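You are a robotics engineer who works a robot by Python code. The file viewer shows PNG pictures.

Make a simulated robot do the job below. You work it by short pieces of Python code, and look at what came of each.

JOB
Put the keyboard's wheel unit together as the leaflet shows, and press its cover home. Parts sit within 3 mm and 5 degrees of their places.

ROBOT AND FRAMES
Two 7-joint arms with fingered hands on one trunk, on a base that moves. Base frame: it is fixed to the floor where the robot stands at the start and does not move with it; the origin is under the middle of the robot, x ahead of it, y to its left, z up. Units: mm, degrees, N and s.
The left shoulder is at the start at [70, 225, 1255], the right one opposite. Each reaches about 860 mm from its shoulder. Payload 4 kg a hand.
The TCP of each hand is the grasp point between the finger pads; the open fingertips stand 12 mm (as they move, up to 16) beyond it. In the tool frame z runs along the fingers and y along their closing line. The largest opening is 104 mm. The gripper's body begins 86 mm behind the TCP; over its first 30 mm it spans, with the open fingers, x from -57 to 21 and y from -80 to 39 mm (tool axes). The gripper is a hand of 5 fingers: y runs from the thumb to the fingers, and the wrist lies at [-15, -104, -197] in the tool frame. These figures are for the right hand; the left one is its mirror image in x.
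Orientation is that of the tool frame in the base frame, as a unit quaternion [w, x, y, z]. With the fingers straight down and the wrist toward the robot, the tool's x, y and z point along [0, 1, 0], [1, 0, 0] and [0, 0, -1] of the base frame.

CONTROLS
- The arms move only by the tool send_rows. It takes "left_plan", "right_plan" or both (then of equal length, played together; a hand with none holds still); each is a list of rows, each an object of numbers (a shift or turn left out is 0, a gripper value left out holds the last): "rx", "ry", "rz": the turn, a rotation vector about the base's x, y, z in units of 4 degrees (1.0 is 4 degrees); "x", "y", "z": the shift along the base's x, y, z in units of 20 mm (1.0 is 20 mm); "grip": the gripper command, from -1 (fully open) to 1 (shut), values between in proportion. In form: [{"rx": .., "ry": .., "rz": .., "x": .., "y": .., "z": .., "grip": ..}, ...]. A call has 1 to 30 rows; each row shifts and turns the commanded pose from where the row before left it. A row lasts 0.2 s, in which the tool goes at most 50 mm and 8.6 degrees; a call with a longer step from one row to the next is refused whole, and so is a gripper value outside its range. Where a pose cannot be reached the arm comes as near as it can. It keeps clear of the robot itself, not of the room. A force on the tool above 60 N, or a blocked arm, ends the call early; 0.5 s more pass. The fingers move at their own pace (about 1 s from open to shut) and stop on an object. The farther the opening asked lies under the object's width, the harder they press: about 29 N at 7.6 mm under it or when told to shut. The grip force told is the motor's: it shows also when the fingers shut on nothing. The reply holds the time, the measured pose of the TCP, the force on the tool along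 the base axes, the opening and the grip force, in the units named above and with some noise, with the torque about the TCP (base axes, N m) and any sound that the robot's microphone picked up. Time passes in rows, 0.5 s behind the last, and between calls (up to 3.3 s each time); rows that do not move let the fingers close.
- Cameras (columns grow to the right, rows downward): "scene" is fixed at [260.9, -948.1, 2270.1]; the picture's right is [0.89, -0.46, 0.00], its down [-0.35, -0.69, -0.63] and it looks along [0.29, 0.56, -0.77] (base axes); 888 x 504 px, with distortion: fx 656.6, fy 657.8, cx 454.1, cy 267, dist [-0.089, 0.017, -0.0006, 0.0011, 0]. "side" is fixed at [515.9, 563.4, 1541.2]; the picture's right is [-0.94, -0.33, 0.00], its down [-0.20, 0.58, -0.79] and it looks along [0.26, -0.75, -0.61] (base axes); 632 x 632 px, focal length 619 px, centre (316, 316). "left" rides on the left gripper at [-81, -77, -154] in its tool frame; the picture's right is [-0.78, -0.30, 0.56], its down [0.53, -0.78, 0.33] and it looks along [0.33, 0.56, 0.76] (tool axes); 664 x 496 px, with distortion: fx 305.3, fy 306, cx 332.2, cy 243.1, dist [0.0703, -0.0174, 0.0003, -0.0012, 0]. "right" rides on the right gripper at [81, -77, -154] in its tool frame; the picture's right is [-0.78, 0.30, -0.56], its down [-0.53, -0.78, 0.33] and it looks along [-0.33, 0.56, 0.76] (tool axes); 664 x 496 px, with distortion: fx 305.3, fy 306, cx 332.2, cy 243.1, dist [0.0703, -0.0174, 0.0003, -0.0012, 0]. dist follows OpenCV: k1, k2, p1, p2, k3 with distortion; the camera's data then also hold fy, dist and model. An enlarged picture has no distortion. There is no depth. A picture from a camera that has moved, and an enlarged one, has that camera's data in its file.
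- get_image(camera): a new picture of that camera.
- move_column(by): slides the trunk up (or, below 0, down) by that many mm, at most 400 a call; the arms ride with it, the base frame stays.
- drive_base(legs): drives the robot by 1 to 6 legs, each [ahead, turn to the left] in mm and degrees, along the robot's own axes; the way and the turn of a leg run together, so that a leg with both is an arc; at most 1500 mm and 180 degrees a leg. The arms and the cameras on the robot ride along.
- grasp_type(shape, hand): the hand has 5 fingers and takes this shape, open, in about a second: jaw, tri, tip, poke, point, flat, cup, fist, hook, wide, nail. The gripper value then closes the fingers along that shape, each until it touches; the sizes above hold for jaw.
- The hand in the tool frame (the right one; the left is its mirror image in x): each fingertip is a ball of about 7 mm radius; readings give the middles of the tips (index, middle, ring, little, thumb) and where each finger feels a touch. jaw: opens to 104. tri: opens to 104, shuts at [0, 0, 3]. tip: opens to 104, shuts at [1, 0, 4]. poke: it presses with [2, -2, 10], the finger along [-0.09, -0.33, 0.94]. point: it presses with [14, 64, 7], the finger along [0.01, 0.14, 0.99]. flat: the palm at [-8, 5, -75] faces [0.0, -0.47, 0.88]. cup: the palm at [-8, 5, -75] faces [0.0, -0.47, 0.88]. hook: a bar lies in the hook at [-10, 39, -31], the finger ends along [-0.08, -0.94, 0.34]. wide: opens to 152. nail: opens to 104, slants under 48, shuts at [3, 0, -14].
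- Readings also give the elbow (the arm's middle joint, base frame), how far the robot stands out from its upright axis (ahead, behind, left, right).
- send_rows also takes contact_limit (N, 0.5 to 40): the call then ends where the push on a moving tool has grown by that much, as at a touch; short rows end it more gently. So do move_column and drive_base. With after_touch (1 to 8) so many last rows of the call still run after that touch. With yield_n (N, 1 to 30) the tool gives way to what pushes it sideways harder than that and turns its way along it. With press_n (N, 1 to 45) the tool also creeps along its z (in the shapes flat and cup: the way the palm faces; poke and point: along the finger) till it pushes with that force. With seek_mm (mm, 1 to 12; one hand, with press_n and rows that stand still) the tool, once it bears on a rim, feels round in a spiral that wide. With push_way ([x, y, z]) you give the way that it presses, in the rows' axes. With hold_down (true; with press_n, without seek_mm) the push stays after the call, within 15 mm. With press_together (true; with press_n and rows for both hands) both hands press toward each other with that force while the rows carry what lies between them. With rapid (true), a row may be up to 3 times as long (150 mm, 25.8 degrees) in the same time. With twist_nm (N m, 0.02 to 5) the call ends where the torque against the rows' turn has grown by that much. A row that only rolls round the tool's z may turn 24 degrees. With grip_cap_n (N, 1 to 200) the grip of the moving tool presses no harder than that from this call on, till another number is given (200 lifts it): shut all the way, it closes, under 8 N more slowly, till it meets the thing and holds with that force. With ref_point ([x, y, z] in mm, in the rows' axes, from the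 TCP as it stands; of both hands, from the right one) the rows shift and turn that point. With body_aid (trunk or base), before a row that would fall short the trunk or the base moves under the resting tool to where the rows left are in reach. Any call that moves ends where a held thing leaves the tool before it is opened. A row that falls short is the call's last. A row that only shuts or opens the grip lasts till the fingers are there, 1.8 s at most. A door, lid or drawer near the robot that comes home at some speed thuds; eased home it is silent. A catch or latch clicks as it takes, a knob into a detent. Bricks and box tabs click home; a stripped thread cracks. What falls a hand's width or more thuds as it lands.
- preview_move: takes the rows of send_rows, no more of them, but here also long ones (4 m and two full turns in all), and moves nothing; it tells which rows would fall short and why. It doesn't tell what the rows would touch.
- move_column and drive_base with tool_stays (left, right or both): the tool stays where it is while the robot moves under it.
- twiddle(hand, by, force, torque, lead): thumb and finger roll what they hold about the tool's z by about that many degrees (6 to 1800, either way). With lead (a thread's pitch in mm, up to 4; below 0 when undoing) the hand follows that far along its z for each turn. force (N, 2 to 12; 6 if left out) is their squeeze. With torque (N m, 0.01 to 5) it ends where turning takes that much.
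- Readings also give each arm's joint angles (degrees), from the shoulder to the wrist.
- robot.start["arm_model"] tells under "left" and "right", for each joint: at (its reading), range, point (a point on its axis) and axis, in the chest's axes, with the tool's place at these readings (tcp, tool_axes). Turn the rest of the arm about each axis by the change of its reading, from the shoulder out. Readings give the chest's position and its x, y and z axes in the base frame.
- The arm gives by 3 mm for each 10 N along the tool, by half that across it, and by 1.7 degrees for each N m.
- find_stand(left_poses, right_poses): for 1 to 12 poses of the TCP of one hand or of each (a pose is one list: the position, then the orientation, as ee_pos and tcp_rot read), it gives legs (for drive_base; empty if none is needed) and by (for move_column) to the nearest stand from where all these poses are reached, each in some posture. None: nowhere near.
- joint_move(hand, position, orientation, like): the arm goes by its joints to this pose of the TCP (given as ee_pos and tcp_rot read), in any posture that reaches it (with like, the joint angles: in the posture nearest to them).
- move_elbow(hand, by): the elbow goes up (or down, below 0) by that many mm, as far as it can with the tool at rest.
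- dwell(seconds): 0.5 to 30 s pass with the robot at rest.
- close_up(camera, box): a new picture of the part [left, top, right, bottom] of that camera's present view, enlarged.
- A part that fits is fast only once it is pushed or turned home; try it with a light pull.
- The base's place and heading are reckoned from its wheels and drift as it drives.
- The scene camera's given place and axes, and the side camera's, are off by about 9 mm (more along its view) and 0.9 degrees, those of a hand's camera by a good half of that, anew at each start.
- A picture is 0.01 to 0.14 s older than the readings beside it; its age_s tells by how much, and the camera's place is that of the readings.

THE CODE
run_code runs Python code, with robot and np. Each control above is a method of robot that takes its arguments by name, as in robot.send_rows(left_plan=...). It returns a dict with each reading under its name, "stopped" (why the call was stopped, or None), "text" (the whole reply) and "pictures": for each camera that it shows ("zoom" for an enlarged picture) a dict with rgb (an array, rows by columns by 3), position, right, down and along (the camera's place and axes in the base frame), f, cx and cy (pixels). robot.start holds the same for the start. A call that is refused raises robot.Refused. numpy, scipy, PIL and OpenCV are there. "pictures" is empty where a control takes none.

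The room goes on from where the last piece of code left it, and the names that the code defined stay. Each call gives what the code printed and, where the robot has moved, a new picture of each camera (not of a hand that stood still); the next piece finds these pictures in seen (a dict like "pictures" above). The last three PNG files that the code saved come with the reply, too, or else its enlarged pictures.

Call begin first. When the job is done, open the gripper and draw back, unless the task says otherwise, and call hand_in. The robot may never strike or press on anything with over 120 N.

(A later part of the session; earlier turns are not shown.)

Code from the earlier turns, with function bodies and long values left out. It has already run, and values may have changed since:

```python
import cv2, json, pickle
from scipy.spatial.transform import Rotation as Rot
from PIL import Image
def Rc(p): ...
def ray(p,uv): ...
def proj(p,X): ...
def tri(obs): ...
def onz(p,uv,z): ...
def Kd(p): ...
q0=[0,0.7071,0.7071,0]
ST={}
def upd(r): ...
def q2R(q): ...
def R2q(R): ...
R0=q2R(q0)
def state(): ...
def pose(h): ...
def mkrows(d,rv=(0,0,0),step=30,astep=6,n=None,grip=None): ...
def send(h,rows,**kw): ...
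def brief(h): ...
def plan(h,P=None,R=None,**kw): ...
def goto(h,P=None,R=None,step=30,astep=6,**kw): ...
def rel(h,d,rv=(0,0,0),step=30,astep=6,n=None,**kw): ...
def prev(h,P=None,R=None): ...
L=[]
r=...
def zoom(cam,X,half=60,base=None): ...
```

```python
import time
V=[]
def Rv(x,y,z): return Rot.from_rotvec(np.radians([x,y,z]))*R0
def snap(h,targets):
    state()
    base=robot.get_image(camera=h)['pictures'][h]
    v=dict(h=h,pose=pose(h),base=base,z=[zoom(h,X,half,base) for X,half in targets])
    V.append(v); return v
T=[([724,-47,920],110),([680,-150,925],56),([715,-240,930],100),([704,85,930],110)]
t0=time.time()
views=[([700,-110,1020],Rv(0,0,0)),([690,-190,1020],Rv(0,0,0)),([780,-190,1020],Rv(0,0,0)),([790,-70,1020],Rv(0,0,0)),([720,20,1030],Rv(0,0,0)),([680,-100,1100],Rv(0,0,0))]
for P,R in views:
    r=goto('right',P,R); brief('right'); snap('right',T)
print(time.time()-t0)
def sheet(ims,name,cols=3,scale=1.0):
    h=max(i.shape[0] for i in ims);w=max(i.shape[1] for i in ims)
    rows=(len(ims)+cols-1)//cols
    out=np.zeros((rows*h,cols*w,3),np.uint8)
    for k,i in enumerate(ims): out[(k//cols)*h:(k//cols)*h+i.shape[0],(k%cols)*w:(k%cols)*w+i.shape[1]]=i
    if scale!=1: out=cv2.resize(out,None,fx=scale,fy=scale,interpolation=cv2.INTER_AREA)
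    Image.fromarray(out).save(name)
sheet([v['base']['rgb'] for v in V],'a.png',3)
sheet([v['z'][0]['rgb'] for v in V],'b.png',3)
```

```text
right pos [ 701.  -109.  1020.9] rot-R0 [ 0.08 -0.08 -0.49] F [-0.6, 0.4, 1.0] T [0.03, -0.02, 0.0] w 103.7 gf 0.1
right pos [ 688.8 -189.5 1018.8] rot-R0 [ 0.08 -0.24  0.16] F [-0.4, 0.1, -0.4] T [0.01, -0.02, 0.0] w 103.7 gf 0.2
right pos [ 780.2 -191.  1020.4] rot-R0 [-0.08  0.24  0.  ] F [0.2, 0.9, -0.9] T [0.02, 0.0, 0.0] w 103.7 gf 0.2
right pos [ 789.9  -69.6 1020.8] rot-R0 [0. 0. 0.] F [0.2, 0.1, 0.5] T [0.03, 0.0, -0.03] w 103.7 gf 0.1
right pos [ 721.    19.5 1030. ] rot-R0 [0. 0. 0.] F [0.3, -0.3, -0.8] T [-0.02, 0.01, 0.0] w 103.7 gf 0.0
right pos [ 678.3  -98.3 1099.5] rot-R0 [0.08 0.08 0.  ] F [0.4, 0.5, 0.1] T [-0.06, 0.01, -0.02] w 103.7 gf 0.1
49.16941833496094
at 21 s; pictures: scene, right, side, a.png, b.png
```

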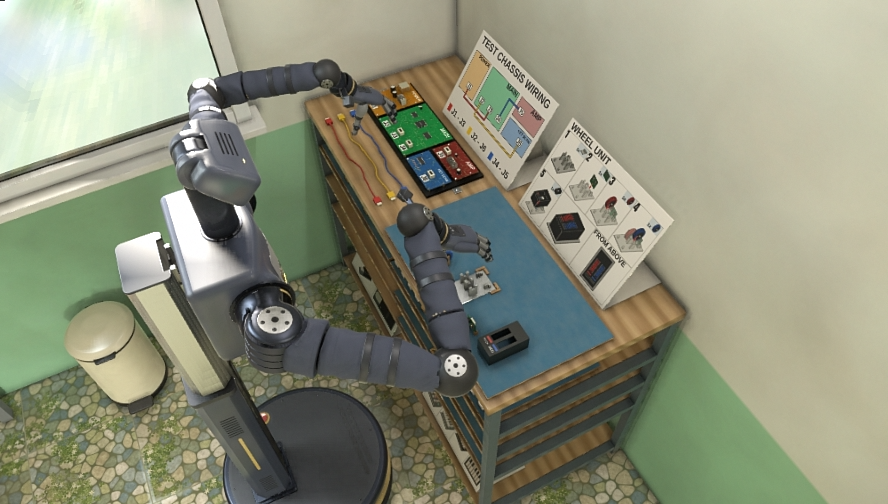

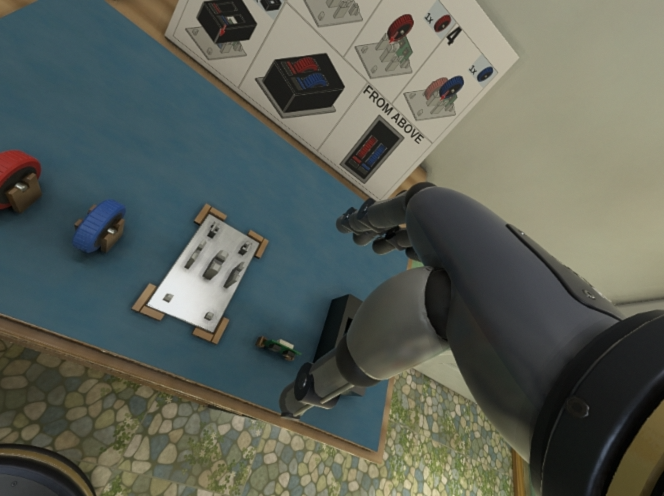

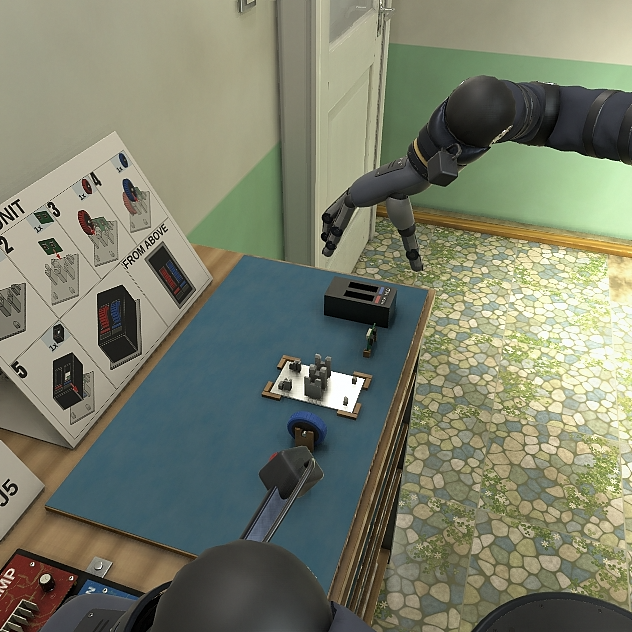

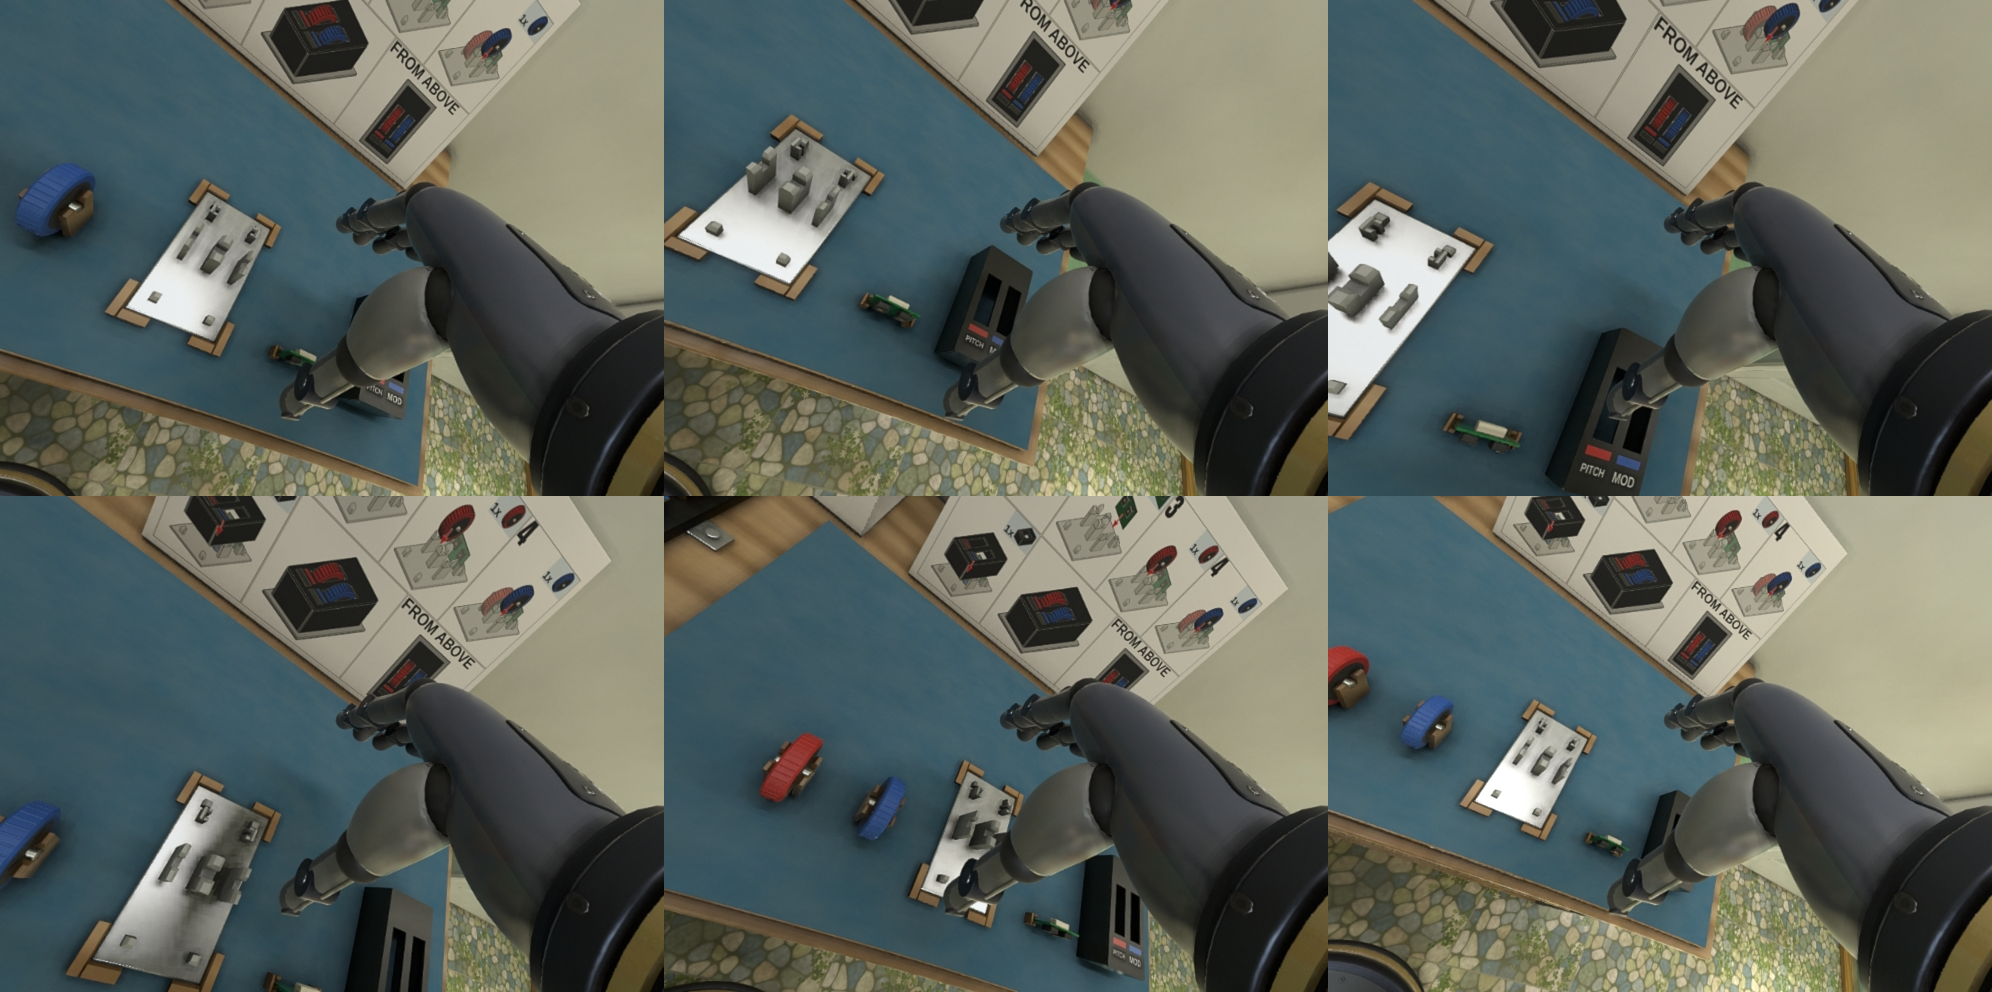

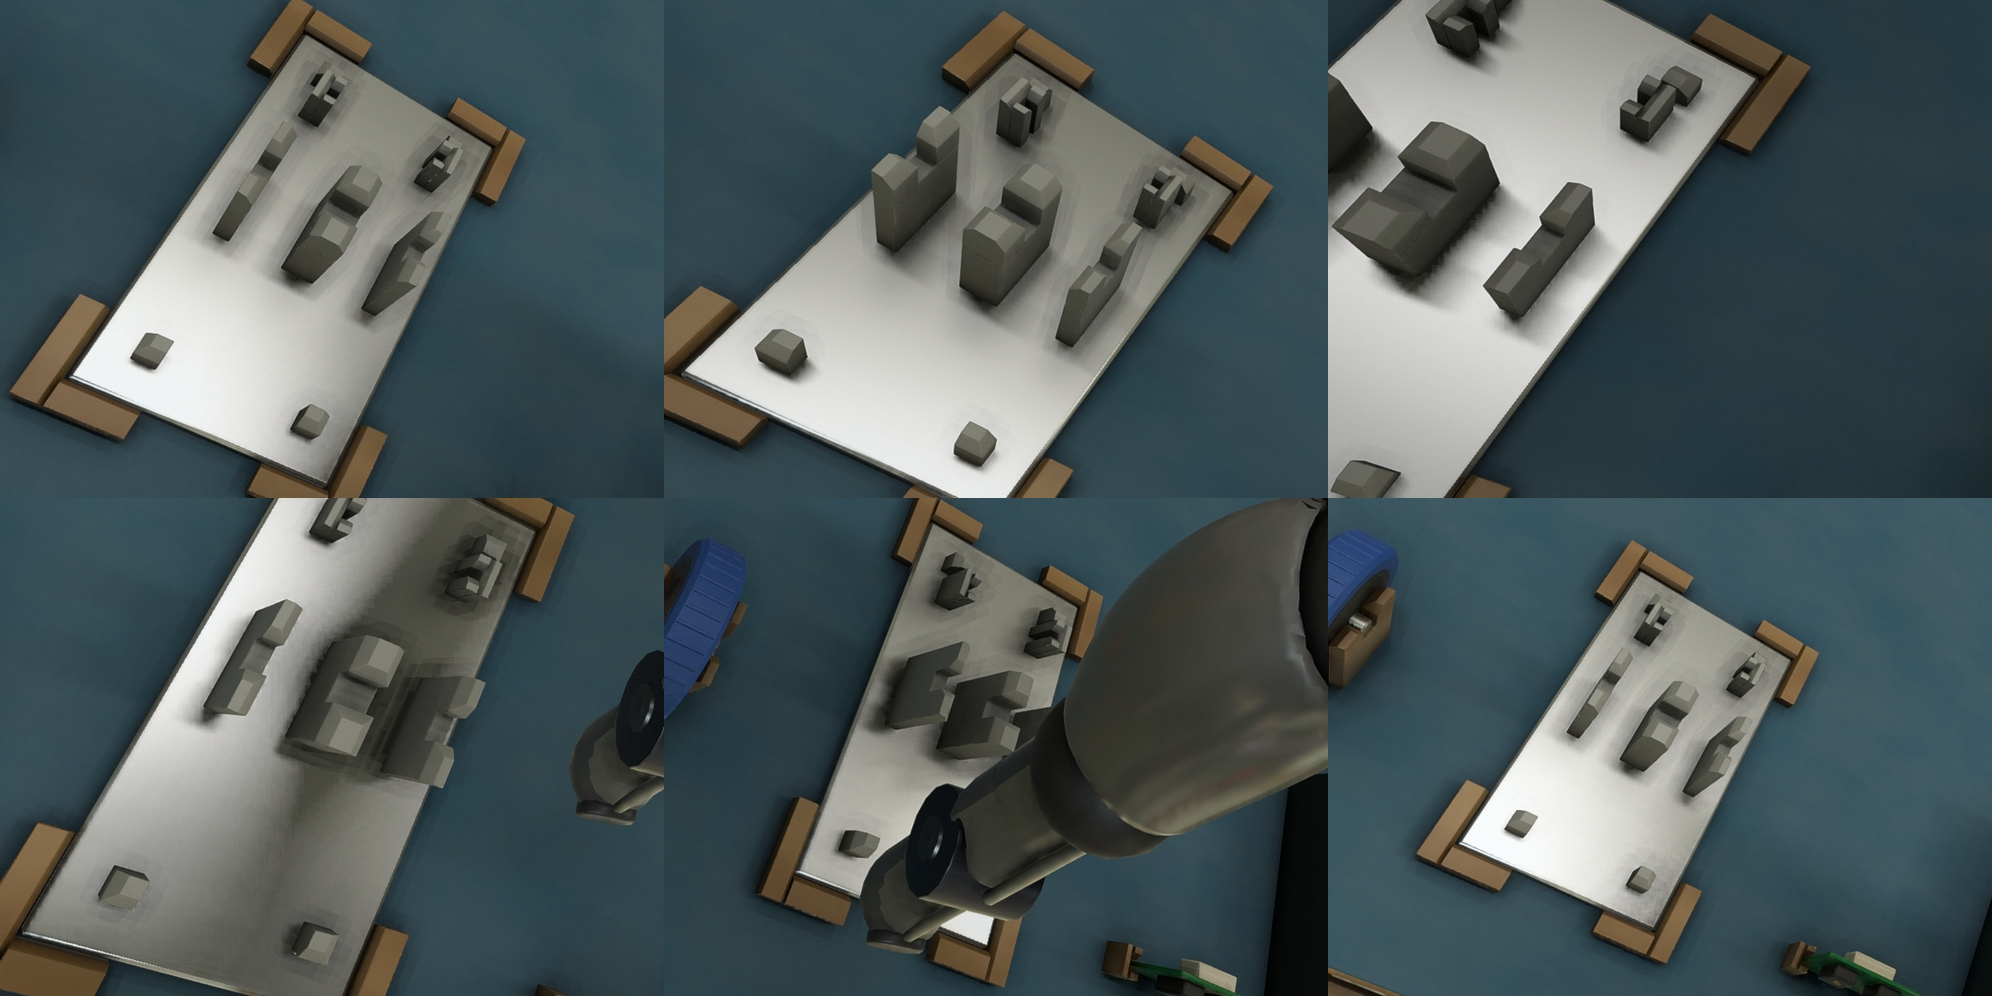

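```python
views=[([720,-130,1040],Rv(0,0,35)),([700,-150,1040],Rv(0,0,65)),([700,-120,1040],Rv(0,0,-30)),([700,-150,1040],Rv(25,0,0)),([690,-90,1040],Rv(-20,0,0)),([680,-130,1030],Rv(0,-25,0)),([760,-130,1040],Rv(0,20,0))]
for P,R in views:
    pr=robot.preview_move(right_plan=plan('right',P,R,step=45,astep=8)[:30])['text']
    if not pr.startswith('every row'): print('skip',P,pr); continue
    r=goto('right',P,R); brief('right'); snap('right',T)
r=goto('right',[700,-130,1060],R0)
sheet([v['base']['rgb'] for v in V[6:]],'a.png',3)
```

```text
right pos [ 721.9 -130.3 1040.2] rot-R0 [-0.08 -0.08 35.23] F [-0.3, -0.2, 0.6] T [0.0, 0.02, 0.02] w 103.7 gf 0.0
skip [700, -150, 1040] right hand would fall short: row 3, 4 (row 3: joint 7 at its end (1 is at the shoulder); short by 7.0 mm and 7.0 degrees; another posture of the arm reaches the last pose; with body_aid the robot looks for a place from which the rows are in reach)
right fingertips at the last pose, as now bent (base frame): [[719.0, -96.0, 1037.0], [735.0, -102.0, 1036.0], [750.0, -109.0, 1040.0], [763.0, -117.0, 1059.0], [675.0, -204.0, 1039.0]]
right pos [ 699.7 -120.8 1039.3] rot-R0 [ -0.08  -0.08 -30.  ] F [0.7, -0.4, 0.1] T [0.01, 0.0, -0.02] w 103.7 gf 0.1
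right pos [ 698.9 -150.6 1041.7] rot-R0 [24.83  0.16 -0.08] F [0.4, 0.2, -0.1] T [-0.04, -0.01, 0.0] w 103.7 gf 0.1
right pos [ 689.8  -90.  1039.8] rot-R0 [-19.71  -0.33   0.08] F [-0.3, -0.3, 0.5] T [-0.01, -0.03, 0.0] w 103.7 gf 0.0
right pos [ 680.5 -130.4 1029.9] rot-R0 [  0.   -24.67   0.25] F [0.2, -0.5, -0.3] T [0.02, 0.01, -0.01] w 103.7 gf 0.0
right pos [ 761.1 -127.9 1038.8] rot-R0 [ 0.33 20.03  0.08] F [-0.1, 0.2, 0.1] T [-0.01, -0.03, -0.02] w 103.7 gf 0.1
at 37 s; pictures: scene, right, side, a.png
```

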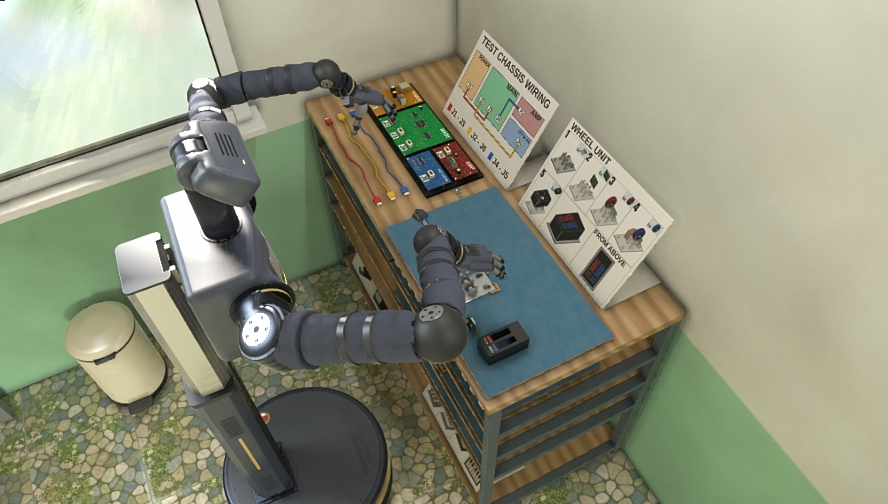

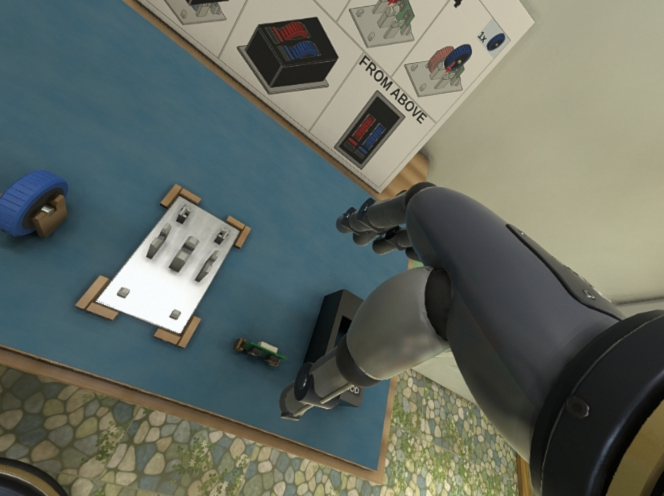

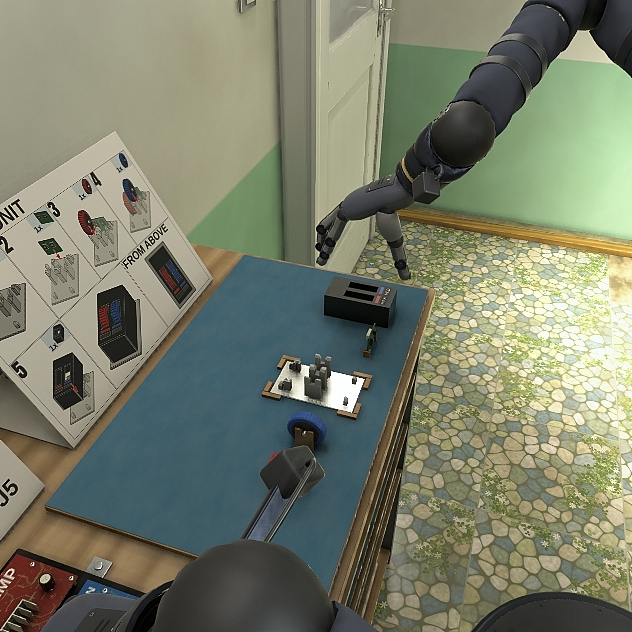

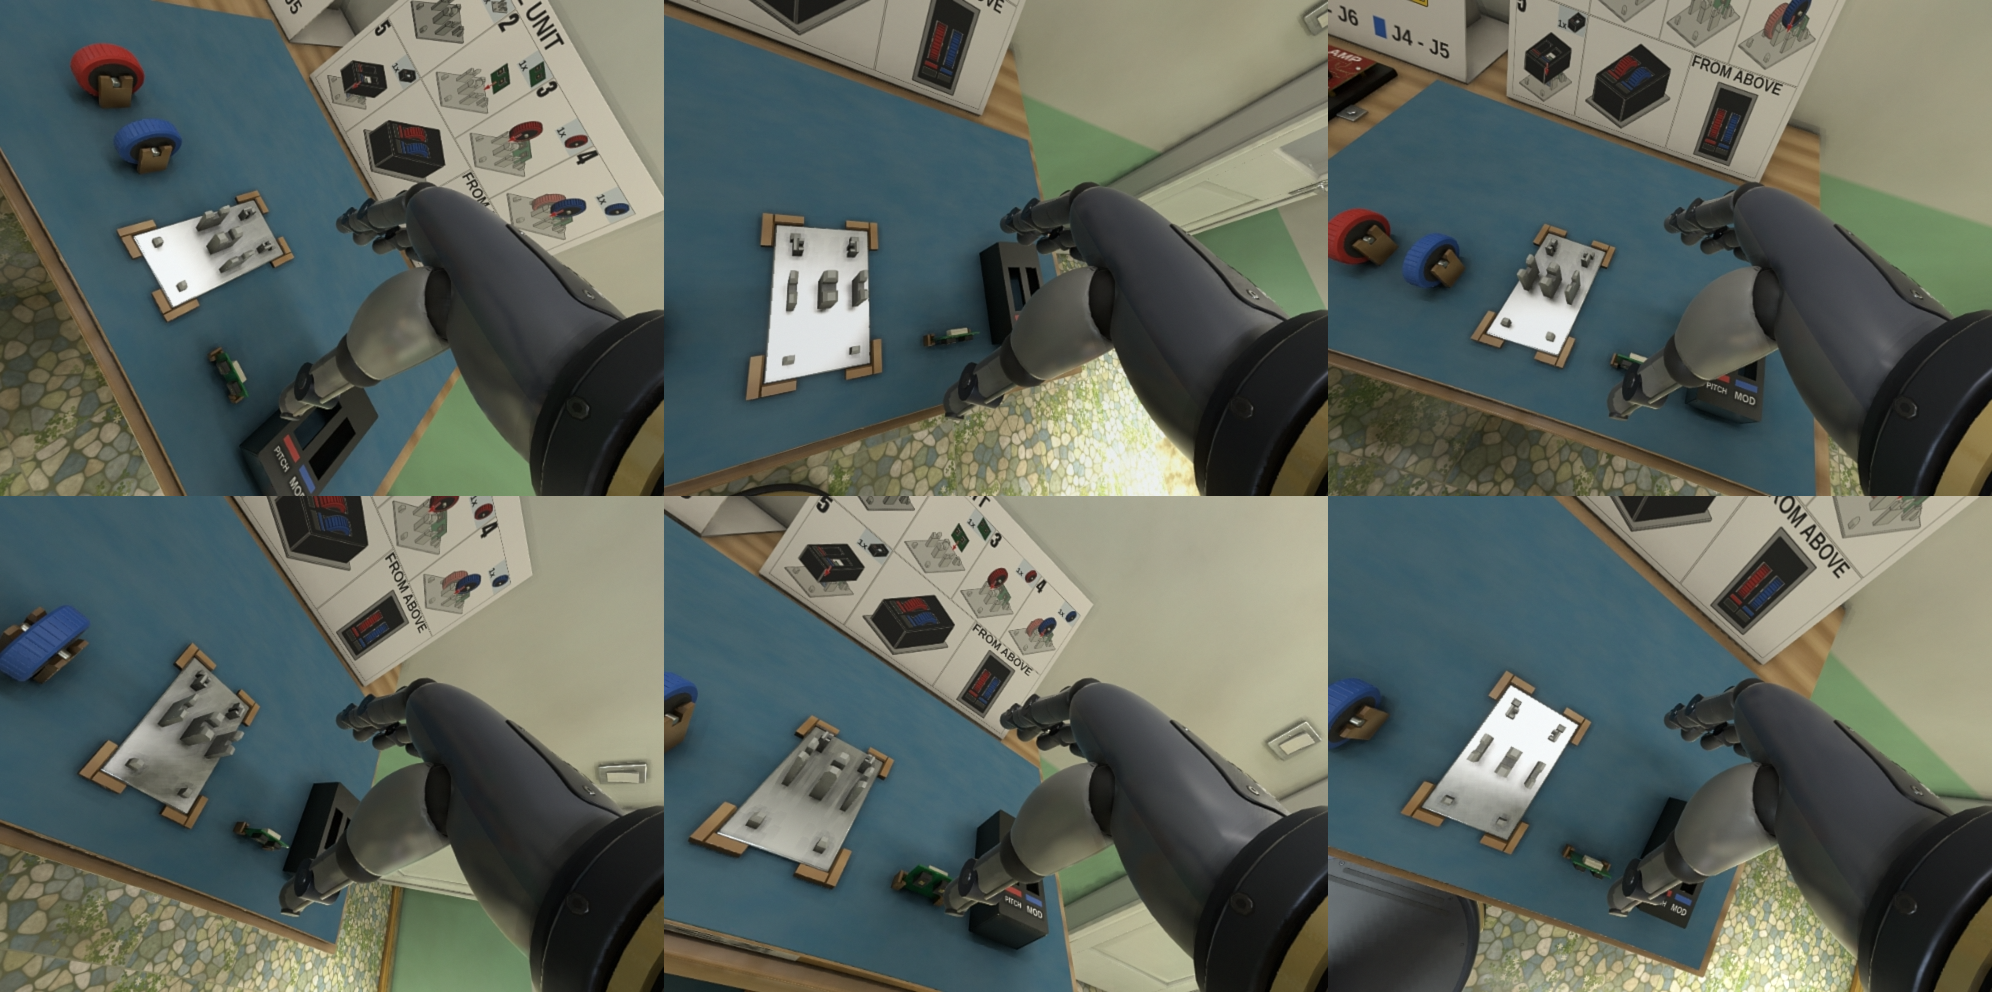

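```python
from scipy.optimize import least_squares
import itertools
sift=cv2.SIFT_create(contrastThreshold=0.015)
def handmask(h):
    m=np.full((496,664),255,np.uint8)
    poly=np.array([(664,290),(560,235),(430,172),(325,205),(330,255),(385,265),(345,300),(325,345),(270,375),(270,430),(330,425),(440,370),(520,496),(664,496)])
    if h=='left': poly=np.array([(664-x,y) for x,y in poly])
    cv2.fillPoly(m,[poly.astype(np.int32)],0); return m
def feats(v):
    p=v['base']; g=cv2.cvtColor(p['rgb'],cv2.COLOR_RGB2GRAY)
    g2=cv2.resize(g,None,fx=2,fy=2,interpolation=cv2.INTER_CUBIC)
    m=cv2.resize(handmask(v['h']),None,fx=2,fy=2,interpolation=cv2.INTER_NEAREST)
    k,d=sift.detectAndCompute(g2,m)
    uv=(np.array([a.pt for a in k])-0.25+0.5)/2-0.5
    K,D=Kd(p); n=cv2.undistortPoints(uv[:,None,:],K,D)[:,0]
    v['n']=np.c_[n,np.ones(len(n))]; v['d']=d; v['uv']=uv
for v in V: feats(v)
print([len(v['n']) for v in V])
bf=cv2.BFMatcher()
def campose(p,x):
    R=Rc(p); U,_,Wt=np.linalg.svd(R); R=U@Wt
    return np.array(p['position'])+R@x[3:6], R@Rot.from_rotvec(np.radians(x[:3])).as_matrix()
def epi(Ca,Ra,na,Cb,Rb,nb):
    a=na@Ra.T; b=nb@Rb.T; t=Cb-Ca; t=t/np.linalg.norm(t)
    e=np.einsum('ij,ij->i',np.cross(t,a),b)
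    ga=(np.cross(b,t)@Ra)[:,:2]; gb=(np.cross(t,a)@Rb)[:,:2]
    return 305*e/np.sqrt((ga**2).sum(1)+(gb**2).sum(1))
def matchall(Vs):
    M=[]
    for i,j in itertools.combinations(range(len(Vs)),2):
        a,b=Vs[i],Vs[j]
        if np.linalg.norm(a['base']['position']-b['base']['position'])<20: continue
        mm=[m for m,n in bf.knnMatch(a['d'],b['d'],k=2) if m.distance<0.7*n.distance]
        if len(mm)<8: continue
        ia=np.array([m.queryIdx for m in mm]);ib=np.array([m.trainIdx for m in mm])
        e=epi(*campose(a['base'],np.zeros(6)),a['n'][ia],*campose(b['base'],np.zeros(6)),b['n'][ib])
        ok=np.abs(e)<8
        if ok.sum()>=8: M.append((i,j,ia[ok],ib[ok]))
    return M
M=matchall(V); print(len(M),sum(len(m[2]) for m in M))
def res(x):
    C=[campose(v['base'],x) for v in V]
    return np.concatenate([epi(*C[i],V[i]['n'][ia],*C[j],V[j]['n'][ib]) for i,j,ia,ib in M])
print(np.median(np.abs(res(np.zeros(6)))))
s=least_squares(res,np.zeros(6),loss='cauchy',f_scale=0.4)
print(s.x,np.median(np.abs(s.fun)))
def res2(x):
    C=[campose(v['base'],x[:6]+x[6+6*k:12+6*k]) for k,v in enumerate(V)]
    pri=(x[6:].reshape(-1,6)/np.array([.1,.1,.1,.5,.5,.5])).ravel()*0.3
    return np.concatenate([epi(*C[i],V[i]['n'][ia],*C[j],V[j]['n'][ib]) for i,j,ia,ib in M]+[pri])
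s2=least_squares(res2,np.r_[s.x,np.zeros(6*len(V))],loss='soft_l1',f_scale=0.3,max_nfev=30)
print(s2.x[:6],np.median(np.abs(s2.fun)));print(s2.x[6:].reshape(-1,6))
```

```text
[3227, 3617, 2500, 2334, 2608, 4729, 3396, 2938, 3361, 3779, 2414, 3026]
66 17701
0.5304590153077683
[-0.38  0.4   0.18  2.91 -1.32 -7.28] 0.33514964298937977
[-0.27  0.32  0.07  0.83  0.66 -5.67] 0.10330494280972058
[[-0.    0.04 -0.05  0.22 -0.15 -0.12]
 [-0.02  0.   -0.06  0.37 -0.04  0.18]
 [ 0.06  0.01  0.02 -0.09  0.1   0.21]
 [ 0.06  0.07  0.07 -0.85  0.23  0.51]
 [ 0.03 -0.07 -0.03  0.94 -0.42  0.09]
 [ 0.   -0.07  0.04  0.12  0.08  0.02]
 [-0.01 -0.05 -0.03 -0.07 -1.   -0.31]
 [-0.    0.11  0.06 -0.29 -0.06  0.14]
 [-0.13 -0.01 -0.07 -0.39  0.89 -0.11]
 [ 0.03  0.02  0.07 -1.18 -0.08 -0.1 ]
 [-0.08 -0.02  0.09  0.12  0.02  0.05]
 [ 0.02 -0.01 -0.09  0.85  0.3  -0.89]]
at 37 s; pictures: none, as the robot has not moved
```

```python
XC={'right':s2.x[:6].copy(),'left':np.zeros(6)}
def fix(p,x):
    C,R=campose(p,x); q=dict(p); q['position']=C; q['right'],q['down'],q['along']=R[:,0],R[:,1],R[:,2]; return q
for k,v in enumerate(V):
    x=s2.x[:6]+s2.x[6+6*k:12+6*k]; v['B']=fix(v['base'],x); v['Z']=[fix(z,x) for z in v['z']]
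def plane_img(p,O,U,W,ur,wr,s=6,grid=10,lab=True):
    # image cols along U, rows along W
    us=np.arange(ur[0],ur[1],np.sign(ur[1]-ur[0])/s); ws=np.arange(wr[0],wr[1],np.sign(wr[1]-wr[0])/s)
    uu,ww=np.meshgrid(us,ws)
    X=np.array(O,float)+uu[...,None]*np.array(U,float)+ww[...,None]*np.array(W,float)
    c=(X-p['position'])@Rc(p); K,D=Kd(p)
    xn=c[...,0]/c[...,2]; yn=c[...,1]/c[...,2]; r2=xn*xn+yn*yn
    f=1+D[0]*r2+D[1]*r2*r2
    xd=xn*f+2*D[2]*xn*yn+D[3]*(r2+2*xn*xn); yd=yn*f+D[2]*(r2+2*yn*yn)+2*D[3]*xn*yn
    im=cv2.remap(p['rgb'],(K[0,0]*xd+K[0,2]).astype(np.float32),(K[1,1]*yd+K[1,2]).astype(np.float32),cv2.INTER_CUBIC)
    if grid:
        ov=im.copy()
        for g in np.arange(np.ceil(min(ur)/grid)*grid,max(ur),grid):
            c_=int(round(abs(g-ur[0])*s)); cv2.line(ov,(c_,0),(c_,im.shape[0]),(255,255,0),1)
        for g in np.arange(np.ceil(min(wr)/grid)*grid,max(wr),grid):
            r_=int(round(abs(g-wr[0])*s)); cv2.line(ov,(0,r_),(im.shape[1],r_),(255,255,0),1)
        im=cv2.addWeighted(im,0.75,ov,0.25,0)
        for g in np.arange(np.ceil(min(ur)/grid)*grid,max(ur),grid):
            cv2.putText(im,'%g'%g,(int(abs(g-ur[0])*s)+2,12),0,0.4,(255,255,0),1)
        for g in np.arange(np.ceil(min(wr)/grid)*grid,max(wr),grid):
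            cv2.putText(im,'%g'%g,(2,int(abs(g-wr[0])*s)-2),0,0.4,(255,255,0),1)
    return im
def top(p,z,xr,yr,s=6,grid=10): return plane_img(p,[0,0,z],[0,1,0],[1,0,0],(yr[1],yr[0]),(xr[1],xr[0]),s,grid)
print('far-left plate corner',tri([(V[0]['Z'][0],(307,35)),(V[1]['Z'][0],(1015-664,54)),(V[5]['Z'][0],(1641-1328,571-498))]))
print('far-right plate corner',tri([(V[0]['Z'][0],(491,148)),(V[1]['Z'][0],(1231-664,191)),(V[2]['Z'][0],(1757-1328,75)),(V[5]['Z'][0],(1790-1328,659-498))]))
print('near-left plate corner',tri([(V[0]['Z'][0],(72,374)),(V[1]['Z'][0],(684-664,372)),(V[3]['Z'][0],(24,931-498)),(V[5]['Z'][0],(1462-1328,842-498))]))
sheet([top(V[k]['Z'][0],908,(650,800),(-100,5)) for k in (0,1,11)],'a.png',3)
```

```text
far-left plate corner (array([793.91, -10.33, 894.69]), [0.1, 0.4, 0.4])
far-right plate corner (array([796.17, -80.55, 894.14]), [0.6, 0.4, 0.6, 0.3])
near-left plate corner (array([671.18, -12.85, 893.08]), [0.1, 0.3, 0.4, 0.6])
at 37 s; pictures: a.png
```

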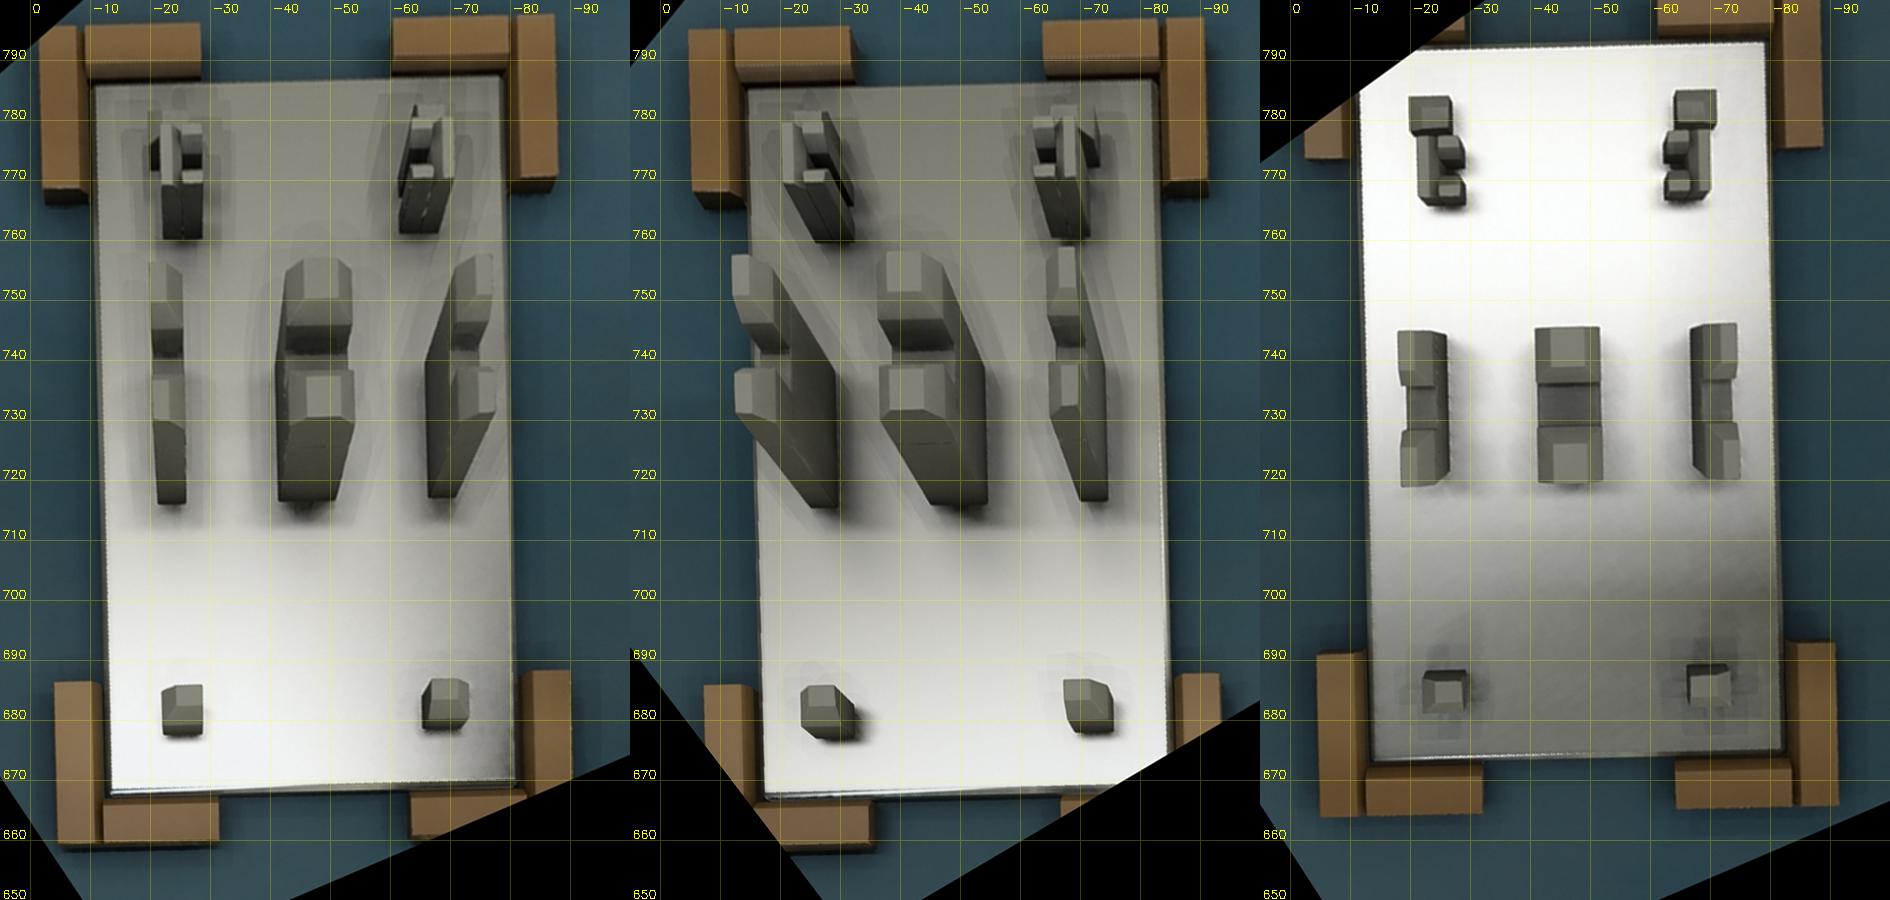

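```python
sheet([top(V[k]['Z'][0],894,(655,810),(-100,5)) for k in (0,1,11)],'a.png',3)
sheet([V[k]['Z'][1]['rgb'] for k in (0,1,2,6,7,10)],'b.png',3)
sheet([V[k]['Z'][3]['rgb'] for k in (0,4,5,6,8,9)],'c.png',3)
```

```text
at 37 s; pictures: a.png, b.png, c.png
```

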